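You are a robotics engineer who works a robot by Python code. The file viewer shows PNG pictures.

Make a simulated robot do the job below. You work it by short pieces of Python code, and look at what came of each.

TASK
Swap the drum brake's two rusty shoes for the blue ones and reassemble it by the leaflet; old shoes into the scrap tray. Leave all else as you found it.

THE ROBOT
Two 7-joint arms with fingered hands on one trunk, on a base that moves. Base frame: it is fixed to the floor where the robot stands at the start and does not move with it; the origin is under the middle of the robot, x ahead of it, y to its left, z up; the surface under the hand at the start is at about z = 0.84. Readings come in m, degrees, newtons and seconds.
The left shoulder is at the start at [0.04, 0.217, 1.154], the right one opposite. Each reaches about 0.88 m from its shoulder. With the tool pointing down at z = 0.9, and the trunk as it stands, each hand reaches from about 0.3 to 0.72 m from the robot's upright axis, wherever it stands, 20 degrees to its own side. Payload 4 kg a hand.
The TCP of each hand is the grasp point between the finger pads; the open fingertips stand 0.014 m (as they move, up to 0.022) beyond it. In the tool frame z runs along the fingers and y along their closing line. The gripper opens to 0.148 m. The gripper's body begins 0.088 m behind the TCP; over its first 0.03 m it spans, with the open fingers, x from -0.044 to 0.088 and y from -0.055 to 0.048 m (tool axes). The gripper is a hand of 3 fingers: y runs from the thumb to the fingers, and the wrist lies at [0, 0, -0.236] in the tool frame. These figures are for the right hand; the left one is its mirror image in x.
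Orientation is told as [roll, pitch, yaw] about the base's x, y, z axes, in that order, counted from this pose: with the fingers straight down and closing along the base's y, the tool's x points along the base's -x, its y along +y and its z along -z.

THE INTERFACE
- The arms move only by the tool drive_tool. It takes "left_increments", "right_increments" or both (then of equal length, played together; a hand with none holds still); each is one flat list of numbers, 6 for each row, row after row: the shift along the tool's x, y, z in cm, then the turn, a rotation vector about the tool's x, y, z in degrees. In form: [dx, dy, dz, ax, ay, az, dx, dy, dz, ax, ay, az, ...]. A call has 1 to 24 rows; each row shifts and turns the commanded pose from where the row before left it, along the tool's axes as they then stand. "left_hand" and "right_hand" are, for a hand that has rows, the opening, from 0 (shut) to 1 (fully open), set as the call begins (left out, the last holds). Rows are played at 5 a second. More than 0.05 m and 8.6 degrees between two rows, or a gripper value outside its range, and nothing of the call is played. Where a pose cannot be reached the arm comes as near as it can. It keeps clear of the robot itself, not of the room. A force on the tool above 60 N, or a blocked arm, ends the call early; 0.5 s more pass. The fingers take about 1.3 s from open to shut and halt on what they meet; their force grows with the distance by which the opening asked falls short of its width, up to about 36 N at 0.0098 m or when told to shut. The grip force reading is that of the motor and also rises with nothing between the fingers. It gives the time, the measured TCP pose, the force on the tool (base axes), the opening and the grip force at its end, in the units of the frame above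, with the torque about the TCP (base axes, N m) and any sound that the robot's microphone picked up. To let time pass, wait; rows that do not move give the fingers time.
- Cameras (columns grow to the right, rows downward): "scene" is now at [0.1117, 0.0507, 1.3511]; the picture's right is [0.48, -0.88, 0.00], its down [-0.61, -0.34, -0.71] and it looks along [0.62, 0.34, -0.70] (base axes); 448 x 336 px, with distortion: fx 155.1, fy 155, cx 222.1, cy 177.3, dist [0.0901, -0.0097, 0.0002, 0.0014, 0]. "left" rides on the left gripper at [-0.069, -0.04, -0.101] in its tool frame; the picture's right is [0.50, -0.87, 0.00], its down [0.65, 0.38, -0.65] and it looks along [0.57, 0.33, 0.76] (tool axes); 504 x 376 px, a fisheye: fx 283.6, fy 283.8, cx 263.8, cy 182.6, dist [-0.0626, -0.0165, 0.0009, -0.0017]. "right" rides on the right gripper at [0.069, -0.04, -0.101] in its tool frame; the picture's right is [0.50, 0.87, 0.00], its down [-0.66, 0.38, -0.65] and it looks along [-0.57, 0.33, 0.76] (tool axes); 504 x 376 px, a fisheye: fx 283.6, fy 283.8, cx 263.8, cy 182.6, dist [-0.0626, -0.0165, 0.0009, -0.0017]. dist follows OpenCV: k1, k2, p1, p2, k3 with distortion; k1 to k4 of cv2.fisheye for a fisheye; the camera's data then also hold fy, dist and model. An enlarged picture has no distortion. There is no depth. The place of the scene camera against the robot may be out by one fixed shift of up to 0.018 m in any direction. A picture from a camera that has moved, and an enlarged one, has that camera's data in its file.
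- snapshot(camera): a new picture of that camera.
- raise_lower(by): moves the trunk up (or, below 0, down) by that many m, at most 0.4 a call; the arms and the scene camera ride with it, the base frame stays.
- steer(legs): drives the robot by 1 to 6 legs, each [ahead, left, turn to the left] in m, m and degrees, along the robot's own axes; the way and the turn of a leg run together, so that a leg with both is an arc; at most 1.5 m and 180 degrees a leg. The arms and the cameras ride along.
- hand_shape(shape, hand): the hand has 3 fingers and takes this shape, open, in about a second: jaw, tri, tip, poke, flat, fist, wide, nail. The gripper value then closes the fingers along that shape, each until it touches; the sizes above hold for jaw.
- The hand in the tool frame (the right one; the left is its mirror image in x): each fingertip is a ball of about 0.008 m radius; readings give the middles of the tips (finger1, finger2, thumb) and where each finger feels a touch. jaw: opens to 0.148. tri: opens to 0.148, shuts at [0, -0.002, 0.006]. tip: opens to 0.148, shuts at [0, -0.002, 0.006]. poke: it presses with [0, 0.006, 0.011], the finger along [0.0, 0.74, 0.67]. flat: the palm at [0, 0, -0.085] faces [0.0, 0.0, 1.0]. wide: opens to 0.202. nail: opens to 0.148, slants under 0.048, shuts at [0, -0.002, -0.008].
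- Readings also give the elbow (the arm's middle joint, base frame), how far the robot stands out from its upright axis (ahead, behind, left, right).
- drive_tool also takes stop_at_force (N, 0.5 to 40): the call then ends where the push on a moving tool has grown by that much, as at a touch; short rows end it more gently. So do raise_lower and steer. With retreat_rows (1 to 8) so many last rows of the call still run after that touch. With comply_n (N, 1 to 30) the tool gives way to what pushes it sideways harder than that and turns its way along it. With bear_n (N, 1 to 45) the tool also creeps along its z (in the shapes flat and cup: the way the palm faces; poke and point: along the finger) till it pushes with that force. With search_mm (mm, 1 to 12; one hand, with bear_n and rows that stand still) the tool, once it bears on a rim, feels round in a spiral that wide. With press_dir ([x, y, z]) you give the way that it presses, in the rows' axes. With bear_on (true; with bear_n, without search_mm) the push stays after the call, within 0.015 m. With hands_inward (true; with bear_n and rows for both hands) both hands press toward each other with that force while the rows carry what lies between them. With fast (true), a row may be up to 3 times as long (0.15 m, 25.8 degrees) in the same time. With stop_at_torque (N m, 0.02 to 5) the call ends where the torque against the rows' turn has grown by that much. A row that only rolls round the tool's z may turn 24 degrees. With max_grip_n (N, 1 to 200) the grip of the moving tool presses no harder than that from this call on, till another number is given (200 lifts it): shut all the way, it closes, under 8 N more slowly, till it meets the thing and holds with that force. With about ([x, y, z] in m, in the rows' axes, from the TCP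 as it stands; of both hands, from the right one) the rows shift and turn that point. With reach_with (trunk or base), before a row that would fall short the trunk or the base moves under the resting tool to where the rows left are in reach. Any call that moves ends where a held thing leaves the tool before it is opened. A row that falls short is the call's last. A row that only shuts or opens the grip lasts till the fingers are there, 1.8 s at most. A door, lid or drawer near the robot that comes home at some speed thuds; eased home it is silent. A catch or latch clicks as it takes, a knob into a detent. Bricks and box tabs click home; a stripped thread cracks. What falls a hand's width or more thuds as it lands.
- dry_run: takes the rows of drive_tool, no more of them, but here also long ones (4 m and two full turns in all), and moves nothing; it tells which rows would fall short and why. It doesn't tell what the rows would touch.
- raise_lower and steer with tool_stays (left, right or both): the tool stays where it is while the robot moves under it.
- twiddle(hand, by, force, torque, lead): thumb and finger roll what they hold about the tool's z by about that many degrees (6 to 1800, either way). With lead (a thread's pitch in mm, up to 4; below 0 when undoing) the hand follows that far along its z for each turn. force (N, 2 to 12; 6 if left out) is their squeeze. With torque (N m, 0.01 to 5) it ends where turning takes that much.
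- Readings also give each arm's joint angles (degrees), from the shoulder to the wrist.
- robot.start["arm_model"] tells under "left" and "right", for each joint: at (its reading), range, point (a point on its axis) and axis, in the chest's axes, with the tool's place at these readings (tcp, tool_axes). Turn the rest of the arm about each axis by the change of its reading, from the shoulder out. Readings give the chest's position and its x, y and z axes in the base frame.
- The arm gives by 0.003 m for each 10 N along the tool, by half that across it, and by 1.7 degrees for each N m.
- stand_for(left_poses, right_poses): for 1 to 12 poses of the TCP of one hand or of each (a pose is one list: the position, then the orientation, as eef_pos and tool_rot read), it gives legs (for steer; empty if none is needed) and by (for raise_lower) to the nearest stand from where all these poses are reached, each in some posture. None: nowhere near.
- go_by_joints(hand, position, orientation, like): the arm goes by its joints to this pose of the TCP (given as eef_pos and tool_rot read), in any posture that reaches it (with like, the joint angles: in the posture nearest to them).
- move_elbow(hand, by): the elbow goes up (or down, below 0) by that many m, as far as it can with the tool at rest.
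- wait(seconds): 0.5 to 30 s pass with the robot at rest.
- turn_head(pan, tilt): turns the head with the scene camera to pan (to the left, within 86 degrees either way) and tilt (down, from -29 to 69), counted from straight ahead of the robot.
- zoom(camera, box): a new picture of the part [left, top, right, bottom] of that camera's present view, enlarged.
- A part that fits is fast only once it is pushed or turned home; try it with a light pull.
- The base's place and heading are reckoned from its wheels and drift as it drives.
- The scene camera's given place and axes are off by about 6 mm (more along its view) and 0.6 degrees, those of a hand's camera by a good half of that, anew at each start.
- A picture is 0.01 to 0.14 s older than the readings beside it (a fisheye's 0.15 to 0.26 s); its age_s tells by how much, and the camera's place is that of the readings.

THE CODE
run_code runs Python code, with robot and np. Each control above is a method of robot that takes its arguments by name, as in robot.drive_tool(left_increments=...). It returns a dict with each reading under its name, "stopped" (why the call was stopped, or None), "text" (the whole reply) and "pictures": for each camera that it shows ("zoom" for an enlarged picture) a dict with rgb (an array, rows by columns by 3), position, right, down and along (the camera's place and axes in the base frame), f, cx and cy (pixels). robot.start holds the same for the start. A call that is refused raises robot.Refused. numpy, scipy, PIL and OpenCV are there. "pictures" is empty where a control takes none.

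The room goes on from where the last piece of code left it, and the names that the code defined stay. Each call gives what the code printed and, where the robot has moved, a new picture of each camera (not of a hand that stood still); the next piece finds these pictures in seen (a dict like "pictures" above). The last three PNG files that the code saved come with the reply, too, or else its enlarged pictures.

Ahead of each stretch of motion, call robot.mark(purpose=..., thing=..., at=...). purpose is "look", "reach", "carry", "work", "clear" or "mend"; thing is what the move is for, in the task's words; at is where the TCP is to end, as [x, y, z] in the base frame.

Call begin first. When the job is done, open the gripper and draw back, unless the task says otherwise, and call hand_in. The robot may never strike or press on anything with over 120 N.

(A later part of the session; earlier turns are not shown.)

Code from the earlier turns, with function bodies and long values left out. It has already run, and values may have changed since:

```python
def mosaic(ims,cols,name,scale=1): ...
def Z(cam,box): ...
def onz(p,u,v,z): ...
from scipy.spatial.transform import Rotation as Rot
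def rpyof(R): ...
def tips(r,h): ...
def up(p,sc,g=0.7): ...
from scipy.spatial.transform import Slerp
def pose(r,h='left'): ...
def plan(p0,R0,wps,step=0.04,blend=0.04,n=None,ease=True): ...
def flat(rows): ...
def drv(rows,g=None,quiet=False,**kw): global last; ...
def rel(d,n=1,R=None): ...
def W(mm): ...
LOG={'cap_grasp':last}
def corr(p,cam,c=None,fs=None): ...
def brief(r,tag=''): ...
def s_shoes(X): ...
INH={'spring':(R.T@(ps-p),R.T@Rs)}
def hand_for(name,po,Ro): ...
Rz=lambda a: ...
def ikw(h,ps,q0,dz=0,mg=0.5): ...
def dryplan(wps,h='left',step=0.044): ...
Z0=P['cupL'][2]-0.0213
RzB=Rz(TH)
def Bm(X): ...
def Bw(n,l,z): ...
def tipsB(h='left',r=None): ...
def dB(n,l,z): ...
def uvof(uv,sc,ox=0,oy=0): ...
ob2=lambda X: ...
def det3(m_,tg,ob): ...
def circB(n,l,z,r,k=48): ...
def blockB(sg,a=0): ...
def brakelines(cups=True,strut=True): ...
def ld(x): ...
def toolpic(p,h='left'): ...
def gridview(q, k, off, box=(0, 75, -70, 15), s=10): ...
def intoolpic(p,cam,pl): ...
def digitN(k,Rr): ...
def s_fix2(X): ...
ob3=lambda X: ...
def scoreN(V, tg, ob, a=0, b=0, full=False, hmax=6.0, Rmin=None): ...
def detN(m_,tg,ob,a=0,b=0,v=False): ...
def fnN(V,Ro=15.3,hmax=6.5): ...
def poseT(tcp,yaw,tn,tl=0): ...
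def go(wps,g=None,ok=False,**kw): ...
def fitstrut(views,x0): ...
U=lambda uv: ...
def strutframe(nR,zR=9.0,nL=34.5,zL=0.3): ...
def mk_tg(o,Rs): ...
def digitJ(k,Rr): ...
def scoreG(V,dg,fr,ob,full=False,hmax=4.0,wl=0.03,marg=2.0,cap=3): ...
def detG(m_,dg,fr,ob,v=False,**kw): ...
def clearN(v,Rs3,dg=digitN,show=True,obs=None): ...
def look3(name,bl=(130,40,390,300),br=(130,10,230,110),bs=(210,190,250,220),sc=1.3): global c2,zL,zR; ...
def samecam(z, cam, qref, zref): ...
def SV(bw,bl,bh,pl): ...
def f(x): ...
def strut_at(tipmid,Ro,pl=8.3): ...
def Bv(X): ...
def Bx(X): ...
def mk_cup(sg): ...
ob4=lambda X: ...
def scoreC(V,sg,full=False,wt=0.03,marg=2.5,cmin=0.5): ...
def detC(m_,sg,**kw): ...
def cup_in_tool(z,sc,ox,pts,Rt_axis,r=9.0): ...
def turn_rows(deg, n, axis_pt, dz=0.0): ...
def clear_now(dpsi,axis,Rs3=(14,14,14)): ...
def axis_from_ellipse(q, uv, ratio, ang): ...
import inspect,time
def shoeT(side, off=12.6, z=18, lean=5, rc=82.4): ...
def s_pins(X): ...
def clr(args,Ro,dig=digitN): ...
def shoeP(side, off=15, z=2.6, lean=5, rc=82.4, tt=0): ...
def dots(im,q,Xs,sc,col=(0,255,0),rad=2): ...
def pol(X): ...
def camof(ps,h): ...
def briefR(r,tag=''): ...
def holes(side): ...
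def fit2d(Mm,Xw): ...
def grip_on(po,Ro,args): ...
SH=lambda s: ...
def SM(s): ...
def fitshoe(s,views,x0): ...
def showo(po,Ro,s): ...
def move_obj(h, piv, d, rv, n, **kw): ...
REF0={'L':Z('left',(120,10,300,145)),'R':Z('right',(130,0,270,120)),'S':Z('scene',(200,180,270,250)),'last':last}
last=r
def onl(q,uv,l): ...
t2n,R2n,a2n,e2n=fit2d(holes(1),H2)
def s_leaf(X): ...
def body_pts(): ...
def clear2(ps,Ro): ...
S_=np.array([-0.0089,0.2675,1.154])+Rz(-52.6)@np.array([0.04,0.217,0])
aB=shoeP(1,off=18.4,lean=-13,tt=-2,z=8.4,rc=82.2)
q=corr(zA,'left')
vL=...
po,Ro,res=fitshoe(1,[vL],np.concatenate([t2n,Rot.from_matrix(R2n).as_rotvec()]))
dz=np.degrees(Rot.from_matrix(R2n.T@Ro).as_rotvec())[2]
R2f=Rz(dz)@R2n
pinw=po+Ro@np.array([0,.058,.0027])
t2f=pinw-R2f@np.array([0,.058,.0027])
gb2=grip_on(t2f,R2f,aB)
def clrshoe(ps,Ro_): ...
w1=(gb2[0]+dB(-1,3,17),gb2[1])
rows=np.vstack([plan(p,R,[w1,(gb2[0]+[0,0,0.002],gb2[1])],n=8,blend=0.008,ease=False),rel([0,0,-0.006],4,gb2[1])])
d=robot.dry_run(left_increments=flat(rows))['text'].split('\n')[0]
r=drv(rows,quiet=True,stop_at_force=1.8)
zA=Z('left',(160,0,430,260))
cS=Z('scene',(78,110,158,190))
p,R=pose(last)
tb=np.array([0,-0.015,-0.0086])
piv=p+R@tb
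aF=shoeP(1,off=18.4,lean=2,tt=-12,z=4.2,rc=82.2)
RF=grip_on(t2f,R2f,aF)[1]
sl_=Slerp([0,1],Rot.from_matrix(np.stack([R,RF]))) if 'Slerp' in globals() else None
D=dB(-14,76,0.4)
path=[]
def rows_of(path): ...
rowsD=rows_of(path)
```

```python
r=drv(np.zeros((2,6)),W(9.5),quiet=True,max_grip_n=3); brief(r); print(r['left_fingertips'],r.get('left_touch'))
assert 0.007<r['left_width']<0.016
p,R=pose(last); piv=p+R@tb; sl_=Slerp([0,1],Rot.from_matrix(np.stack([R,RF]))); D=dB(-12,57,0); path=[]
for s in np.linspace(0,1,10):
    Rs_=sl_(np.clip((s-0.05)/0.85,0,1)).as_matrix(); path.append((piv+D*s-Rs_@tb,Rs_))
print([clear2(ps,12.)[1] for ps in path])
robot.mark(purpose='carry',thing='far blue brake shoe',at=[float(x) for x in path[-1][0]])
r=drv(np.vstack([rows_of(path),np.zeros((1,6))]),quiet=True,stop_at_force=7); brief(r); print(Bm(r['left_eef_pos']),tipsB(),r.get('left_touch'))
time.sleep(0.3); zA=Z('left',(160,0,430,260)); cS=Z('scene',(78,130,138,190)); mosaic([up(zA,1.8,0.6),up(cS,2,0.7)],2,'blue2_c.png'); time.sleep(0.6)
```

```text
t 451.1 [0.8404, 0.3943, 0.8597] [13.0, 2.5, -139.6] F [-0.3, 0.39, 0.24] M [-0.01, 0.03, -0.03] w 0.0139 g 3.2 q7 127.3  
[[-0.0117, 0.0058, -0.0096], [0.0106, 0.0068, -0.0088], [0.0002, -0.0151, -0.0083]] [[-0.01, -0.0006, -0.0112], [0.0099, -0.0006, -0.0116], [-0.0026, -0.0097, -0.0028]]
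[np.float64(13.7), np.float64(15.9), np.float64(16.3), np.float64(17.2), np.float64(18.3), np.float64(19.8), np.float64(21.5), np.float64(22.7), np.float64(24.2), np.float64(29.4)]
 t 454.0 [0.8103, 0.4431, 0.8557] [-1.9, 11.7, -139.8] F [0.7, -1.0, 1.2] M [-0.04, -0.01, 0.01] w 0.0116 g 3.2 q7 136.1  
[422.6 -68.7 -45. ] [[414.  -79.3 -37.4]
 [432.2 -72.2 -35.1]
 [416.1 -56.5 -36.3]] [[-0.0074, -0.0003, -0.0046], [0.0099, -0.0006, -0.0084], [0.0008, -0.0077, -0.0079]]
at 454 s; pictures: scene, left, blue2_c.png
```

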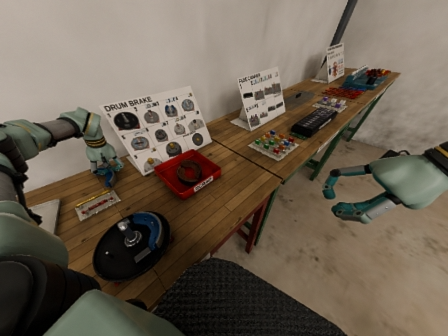

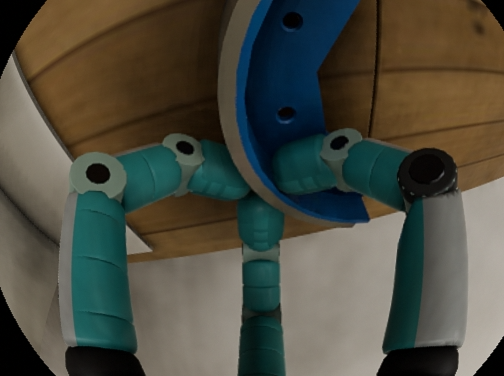

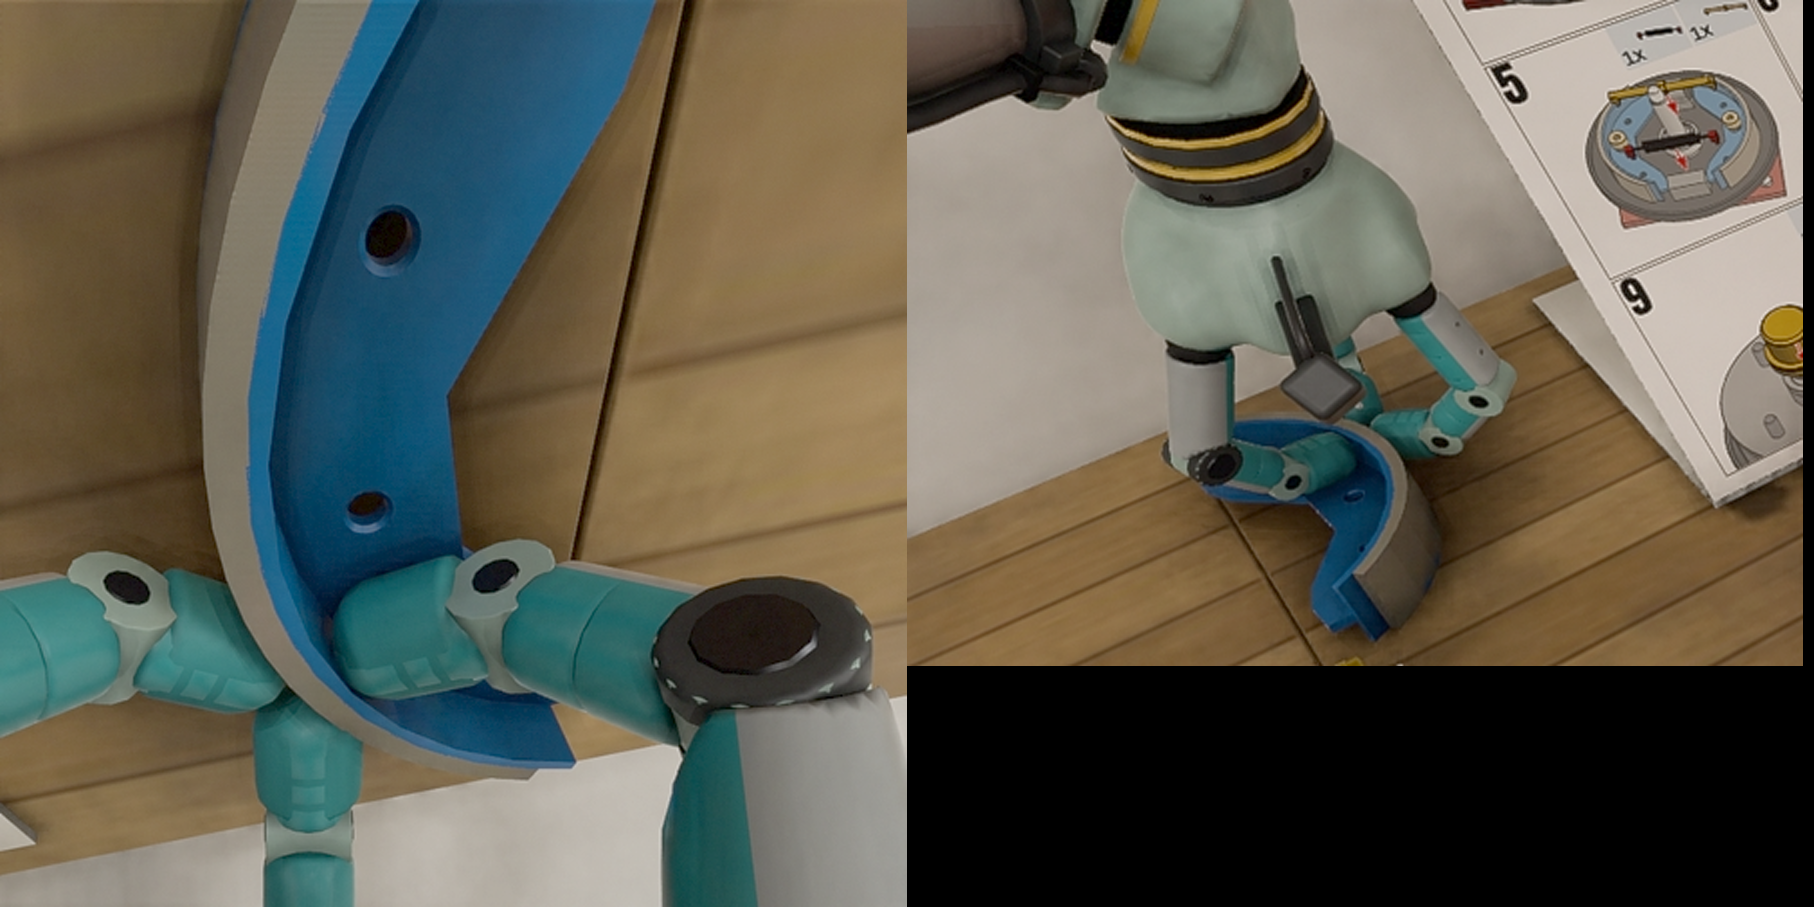

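```python
r=drv(np.zeros((2,6)),0.0,quiet=True,max_grip_n=20); brief(r); print(r['left_fingertips'],r.get('left_touch')); LOG['blue2_grasp']=r
assert r['left_gripper_force']>12 and 0.003<r['left_width']<0.012
p,R=pose(last)
R_end=Rz(-130)@R; pE=np.array([0.575,0.50,0.985])
wps=[(p+dB(-8,4,40),R),(np.array([0.70,0.48,0.96]),Rz(-45)@R),(pE,R_end)]
print(dryplan(wps),rpyof(R_end))
cp=np.array(last['chest position']); cA=np.array(last['chest axes']).T; print(ikw('left',(pE,R_end),[95,100,-100,110,-100,90,0]))
cp=np.array(REF0['last']['chest position']); cA=np.array(REF0['last']['chest axes']).T; print(ikw('left',(pE,R_end),[95,50,-100,110,-100,90,0]))
```

```text
t 455.2 [0.81, 0.4434, 0.8558] [-1.9, 11.7, -139.8] F [0.33, -0.42, 1.19] M [-0.04, -0.02, 0.03] w 0.0084 g 13.3 q7 136.0  
[[-0.0069, 0.0053, -0.0101], [0.0053, 0.0062, -0.0112], [-0.0003, -0.014, -0.0085]] [[-0.0031, 0.001, -0.0042], [0.0012, 0.0006, -0.0057], [0.0016, -0.0078, -0.0062]]
('every row is in reach', 18) [-1.9 11.7 90.2]
(array([  83.,  124.,  -76.,  110., -109.,  106.,    7.]), 0.0)
(array([ 104.,   52., -101.,   85., -104.,   98.,   11.]), 0.0)
at 455 s; pictures: scene, left
```

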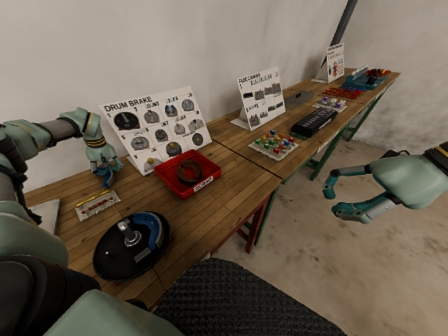

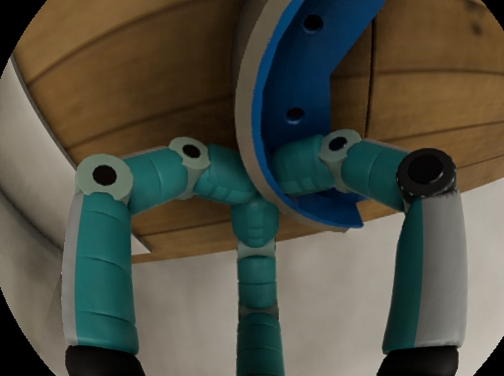

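```python
robot.mark(purpose='carry',thing='far blue brake shoe',at=[float(x) for x in pE])
r=drv(np.vstack([np.zeros((1,6)),rel(dB(-2,1,12),3),np.zeros((1,6))]),quiet=True); brief(r); print(r['left_fingertips'],r.get('left_touch'))
time.sleep(0.3); zA=Z('left',(180,0,440,260)); cS=Z('scene',(78,140,128,190)); mosaic([up(zA,2,0.6),up(cS,2,0.7)],2,'blue2_d.png'); time.sleep(0.8)
```

```text
t 456.9 [0.808, 0.445, 0.8664] [-1.9, 11.7, -139.8] F [0.0, -0.3, -1.7] M [-0.03, -0.04, -0.06] w 0.0077 g 20.3 q7 135.7  
[[-0.0069, 0.0053, -0.0101], [0.005, 0.0049, -0.0112], [-0.0003, -0.014, -0.0085]] [[-0.0042, -0.0005, -0.005], [0.0021, -0.0007, -0.005], [0.0006, -0.009, -0.0053]]
at 457 s; pictures: scene, left
```

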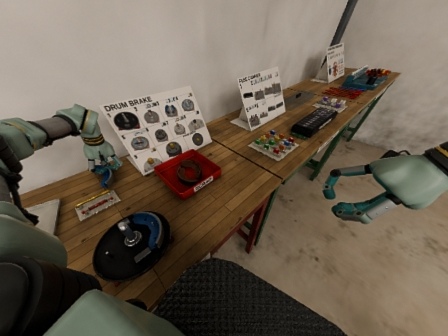

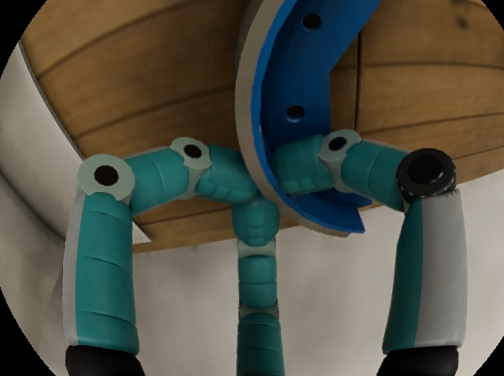

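View /workdir/runs/start0/blue2_d.png

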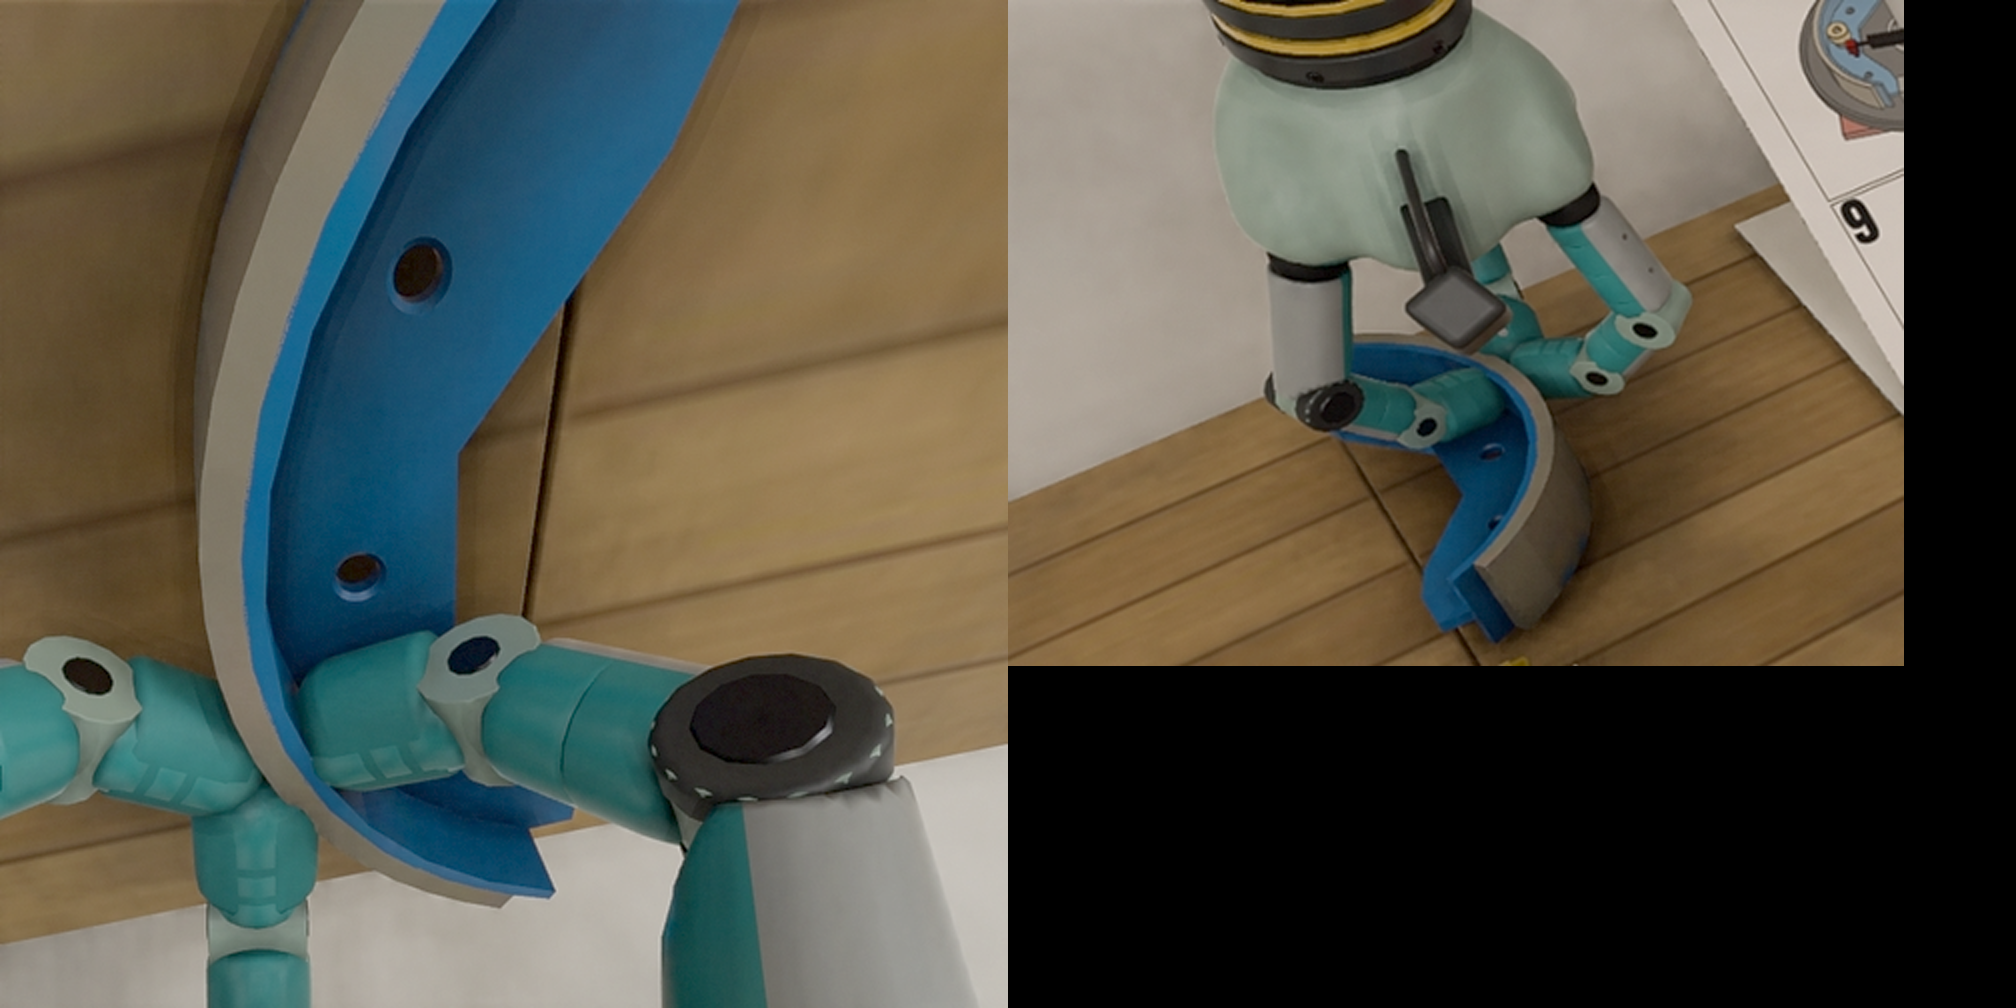

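```python
q=corr(zA,'left')
vL=(q,2,0,1,dict(strut=(419,275),pin=(359,577),v1=(458,455),v2=(668,157),rimb=(555,888),rimob=(552,898),linb=(500,909),linib=(512,897),webb=(570,819)))
p,R=pose(last)
po,Ro,res=fitshoe(1,[vL],np.concatenate([t2f+dB(-14,58,10),Rot.from_matrix(R2f).as_rotvec()])); print(res,np.degrees(Rot.from_matrix(R2f.T@Ro).as_rotvec()))
def in_shoe(po,Ro,r=None,h='left'):
    r=r or last; p,R=pose(r,h); Rm=Ro.T@R; z=Rm[:,2]; y=Rm[:,1]
    print('  TCP',np.round(Ro.T@(p-po)*1000,1),'tn,tl',np.round(np.degrees(np.arctan2(z[:2],-z[2])),1),'yaw',round(np.degrees(np.arctan2(y[1],y[0]))-90,1))
    print('  tips',np.round((tips(r,h)-po)@Ro*1000,1).tolist())
    print('  touch',[None if t is None else np.round(Ro.T@(p+R@np.array(t)-po)*1000,1).tolist() for t in r[h+'_touch']])
    pp=Ro.T@(p-po)*1000
    for Rr_ in (14.,17.,20.): X,rad=digitN(2,np.array(Rr_)); X=pp+X@Rm.T; print('  thumb',Rr_,[round(float((f(X)-rad).min()),1) for f in (s_fix2,s_pins)])
in_shoe(po,Ro)
```

```text
[1.3 1.2 0.5 1.8 1.4 1.9 0.5 0.6 0.7] [-0.8006  4.319  -1.888 ]
  TCP [-25.9  76.5   5.7] tn,tl [-6. -5.] yaw 20.5
  tips [[-20.3, 84.7, 14.6], [-31.1, 80.4, 17.2], [-19.8, 64.3, 14.7]]
  touch [[-21.3, 77.9, 10.1], [-27.1, 75.6, 11.0], [-22.8, 68.4, 11.4]]
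  thumb 14.0 [8.4, 3.6]
  thumb 17.0 [6.8, 4.1]
  thumb 20.0 [5.1, 4.4]
at 457 s; pictures: none, as the robot has not moved
```

```python
INH['blue2']=(R.T@(po-p),R.T@Ro)
wps=[(p+dB(-8,4,32),R),(np.array([0.70,0.48,0.945]),Rz(-45)@R),(np.array([0.575,0.50,0.965]),R_end)]
r=go(wps,step=0.042,blend=0.03); print(r['left_joint angles'],r['left_fingertips'],r.get('left_touch'))
assert r['left_gripper_force']>15 and r['left_width']>0.005
time.sleep(0.2); zB=Z('left',(180,0,440,260)); mosaic([up(zA,1.3,0.6),up(zB,1.3,0.6)],2,'blue2_e.png'); time.sleep(0.5)
```

```text
rows 19 err mm [ 0.2  0.2 -0.4] deg [ 0.2  -0.1   0.12]
 t 461.1 [0.5752, 0.5002, 0.9646] [-2.0, 11.5, 90.3] F [0.8, 0.0, -1.5] M [-0.02, 0.05, 0.01] w 0.0075 g 20.0 q7 5.8  
[91.1, 123.5, -81.0, 110.7, -115.1, 110.0, 5.8] [[-0.0069, 0.0053, -0.0101], [0.0062, 0.005, -0.0102], [-0.0003, -0.014, -0.0085]] [[-0.0035, -0.0003, -0.0037], [0.0015, 0.0002, -0.0046], [-0.0002, -0.0084, -0.0048]]
at 461 s; pictures: scene, left, blue2_e.png
```

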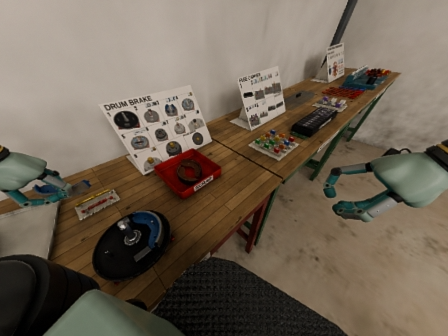

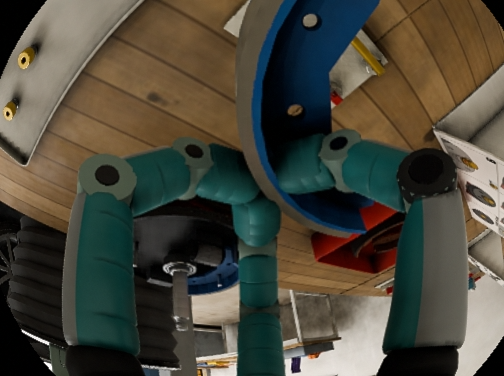

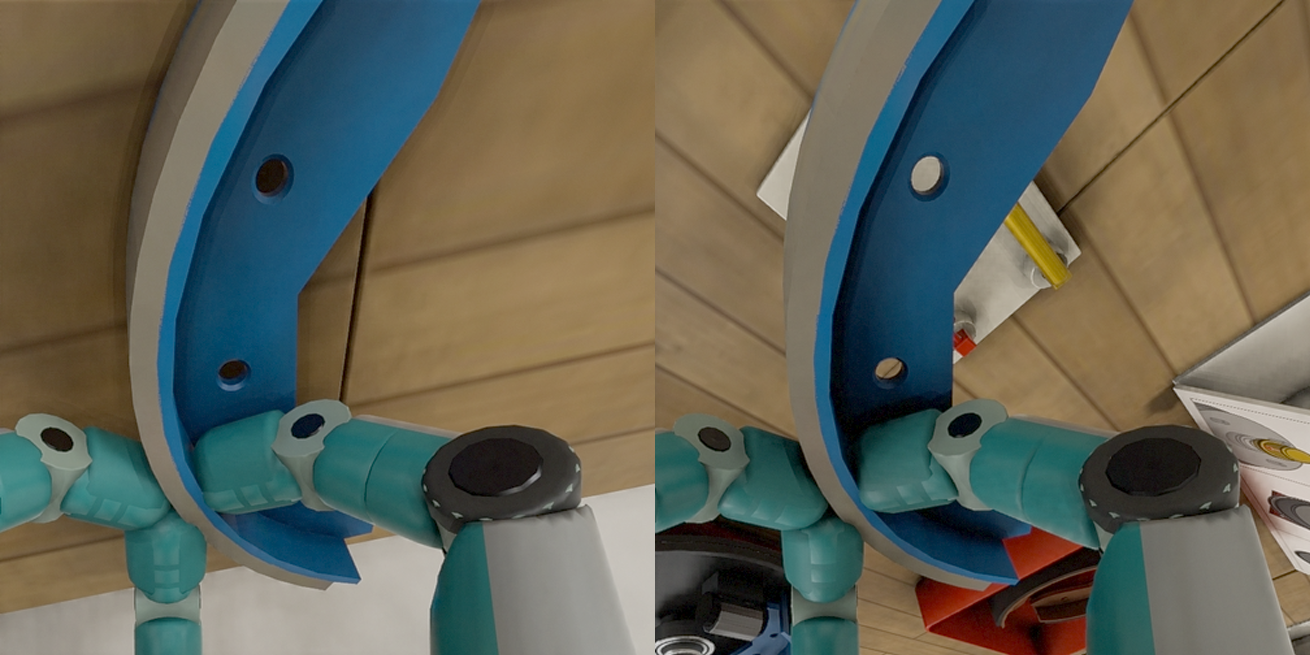

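```python
r=robot.steer(legs=[[0,0,44]],tool_stays='left'); last=r; brief(r); briefR(r); print(r['robot x, y, heading'],r['left_joint angles'],r['chest position'])
time.sleep(0.4); zR=Z('right',(130,0,270,120)); zS=Z('scene',(200,180,270,250)); sS=robot.snapshot(camera='scene')['pictures']['scene']
mosaic([up(REF0['R'],1.8,0.55),up(zR,1.8,0.55),up(REF0['S'],2,0.55),up(zS,2,0.55)],2,'drift_b.png'); time.sleep(0.8)
```

```text
t 467.8 [0.5701, 0.5086, 0.9649] [-2.0, 11.7, 90.9] F [-0.9, 0.2, -2.1] M [-0.04, 0.08, 0.0] w 0.0073 g 19.6 q7 10.7  
 t 467.8 [0.4053, 0.1456, 1.0492] [-23.9, -23.3, 146.6] F [-0.5, 0.7, -0.2] M [-0.03, -0.01, 0.01] w 0.0223 g 0.0 q [109.1, 40.6, -98.7, 108.5, -74.1, 76.0, -19.7]  
[-0.0119, 0.267, -7.9] [92.7, 54.4, -85.8, 88.7, -114.7, 105.1, 10.7] [-0.0039, 0.269, 1.1526]
at 468 s; pictures: scene, right, left, drift_b.png
```

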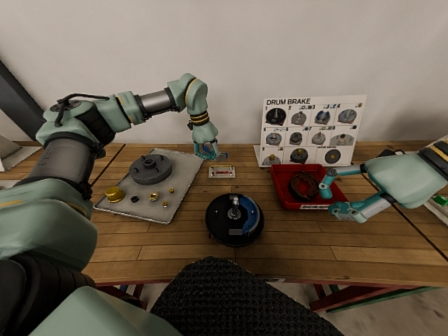

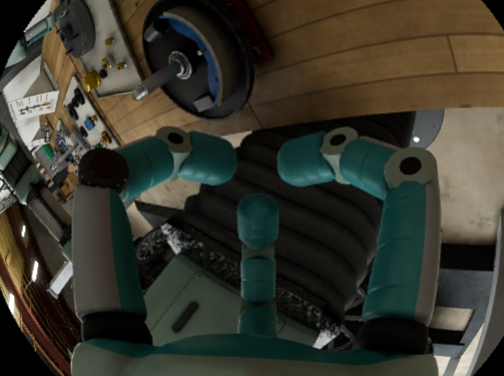

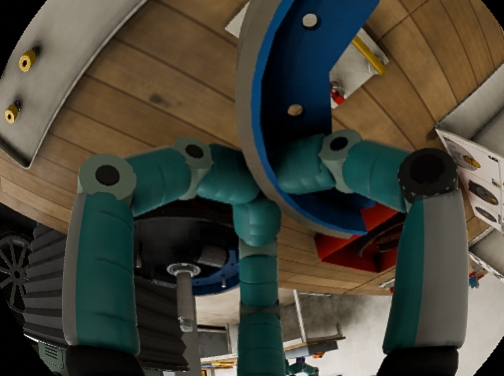

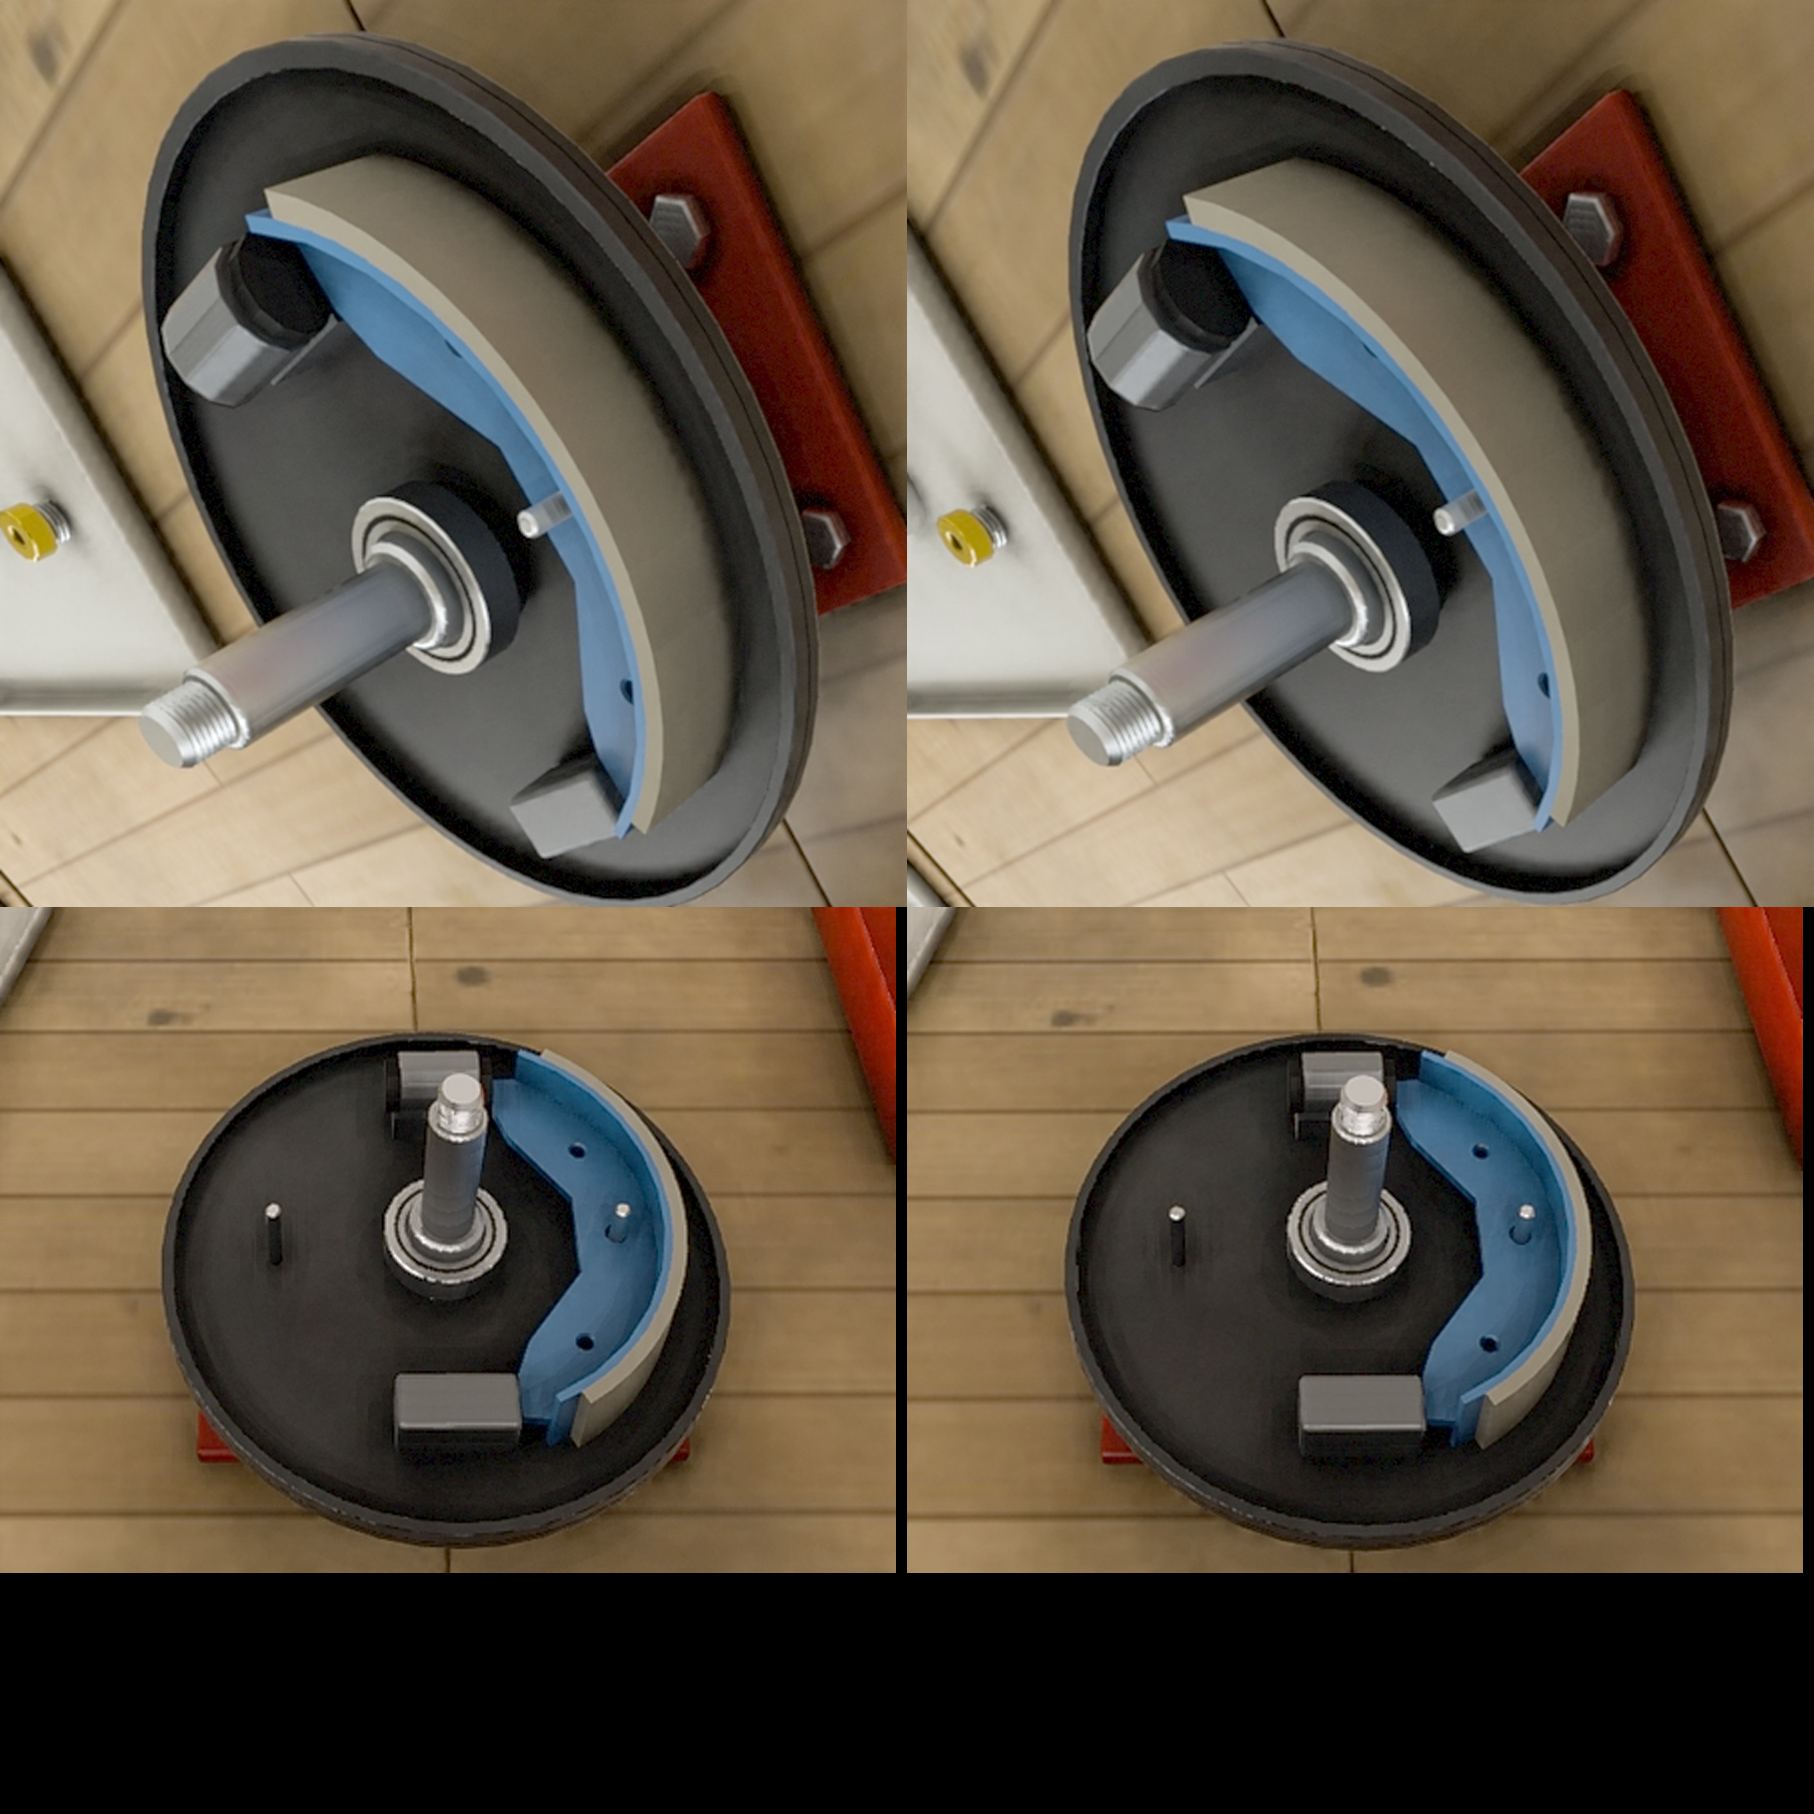

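```python
qa,qb=corr(REF0['R'],'right'),corr(zR,'right')
for u0,u1,z_ in [((528,523),(1444,521),19),((162,740),(1090,739),84.3),((246,216),(1166,222),18.3),((621,838),(1541,831),18.3),((709,91),(1617,89),-52)]:
    a_=Bm(onz(qa,*uvof(u0,1.8),Z0+z_/1000)); b_=Bm(onz(qb,*uvof(u1,1.8,907),Z0+z_/1000)); print('R',a_,b_-a_)
qa,qb=corr(REF0['S'],'scene'),corr(zS,'scene')
for u0,u1,z_ in [((273,1211),(1177,1214),19),((622,1210),(1527,1212),19),((460,1088),(1364,1089),84.3),((584,1342),(1489,1344),2.7),((470,975),(1376,976),-60)]:
    a_=Bm(onz(qa,*uvof(u0,2,0,907),Z0+z_/1000)); b_=Bm(onz(qb,*uvof(u1,2,907,907),Z0+z_/1000)); print('S',a_,b_-a_)
```

```text
R [  0.5 -53.   19. ] [-1.8 -3.9  0. ]
R [ 1.6  9.7 84.3] [-3.  -8.5  0. ]
R [ 70.2 -25.4  18.3] [-3.1 -3.5  0. ]
R [-67.6 -21.6  18.3] [-0.8 -6.8  0. ]
R [ 48.5 -85.2 -52. ] [-1. -2.  0.]
S [ 0.1 58.  19. ] [-0.4 -0.5  0. ]
S [ -0.1 -57.8  19. ] [-0.4 -0.7  0. ]
S [ 0.7  0.2 84.3] [ 0.2 -0.5  0. ]
S [-38.8 -42.2   2.7] [-0.3 -0.6  0. ]
S [174.7 -26.1 -60. ] [-0.4 -1.3  0. ]
at 468 s; pictures: none, as the robot has not moved
```

```python
cp=np.array(last['chest position']); cA=np.array(last['chest axes']).T
psH=hand_for('blue2',Bw(-0.3,-0.3,29),RzB@Rz(-0.3)); print(Bm(psH[0]),rpyof(psH[1]))
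wps=[(Bw(95,98,56),Rz(6)@psH[1]),(psH[0]+dB(4,10,18),psH[1]),psH]
print(dryplan(wps+[(psH[0]-[0,0,0.031],psH[1])]))
robot.mark(purpose='carry',thing='far blue brake shoe',at=[float(x) for x in psH[0]-[0,0,0.029]])
r=go(wps,step=0.028,blend=0.022,tail=2); print(r['left_joint angles'],Bm(r['left_eef_pos']))
time.sleep(0.3); zA=Z('left',(200,0,490,250)); zS=Z('scene',(205,190,255,240)); zR=Z('right',(130,0,230,100)); mosaic([up(zA,2.6,0.5)],1,'blue2_f.png'); mosaic([up(zS,2,0.5),up(zR,1.8,0.5)],2,'blue2_g.png'); time.sleep(0.8)
```

```text
[-25.8  76.4  34.7] [-2.5824  7.3594 40.7961]
('every row is in reach', 11)
  rows 17 err mm [ 2.2  0.3 -0.5] deg [-0.11  0.09  0.01]
 t 472.2 [0.3418, 0.419, 0.9349] [-2.6, 7.5, 40.8] F [0.08, -0.04, -2.17] M [0.05, 0.08, -0.01] w 0.0073 g 19.4 q7 9.9  
[89.6, 55.4, -85.4, 138.9, -116.1, 104.0, 9.9] [-23.7  75.8  34.2]
at 472 s; pictures: scene, left, blue2_f.png, blue2_g.png
```

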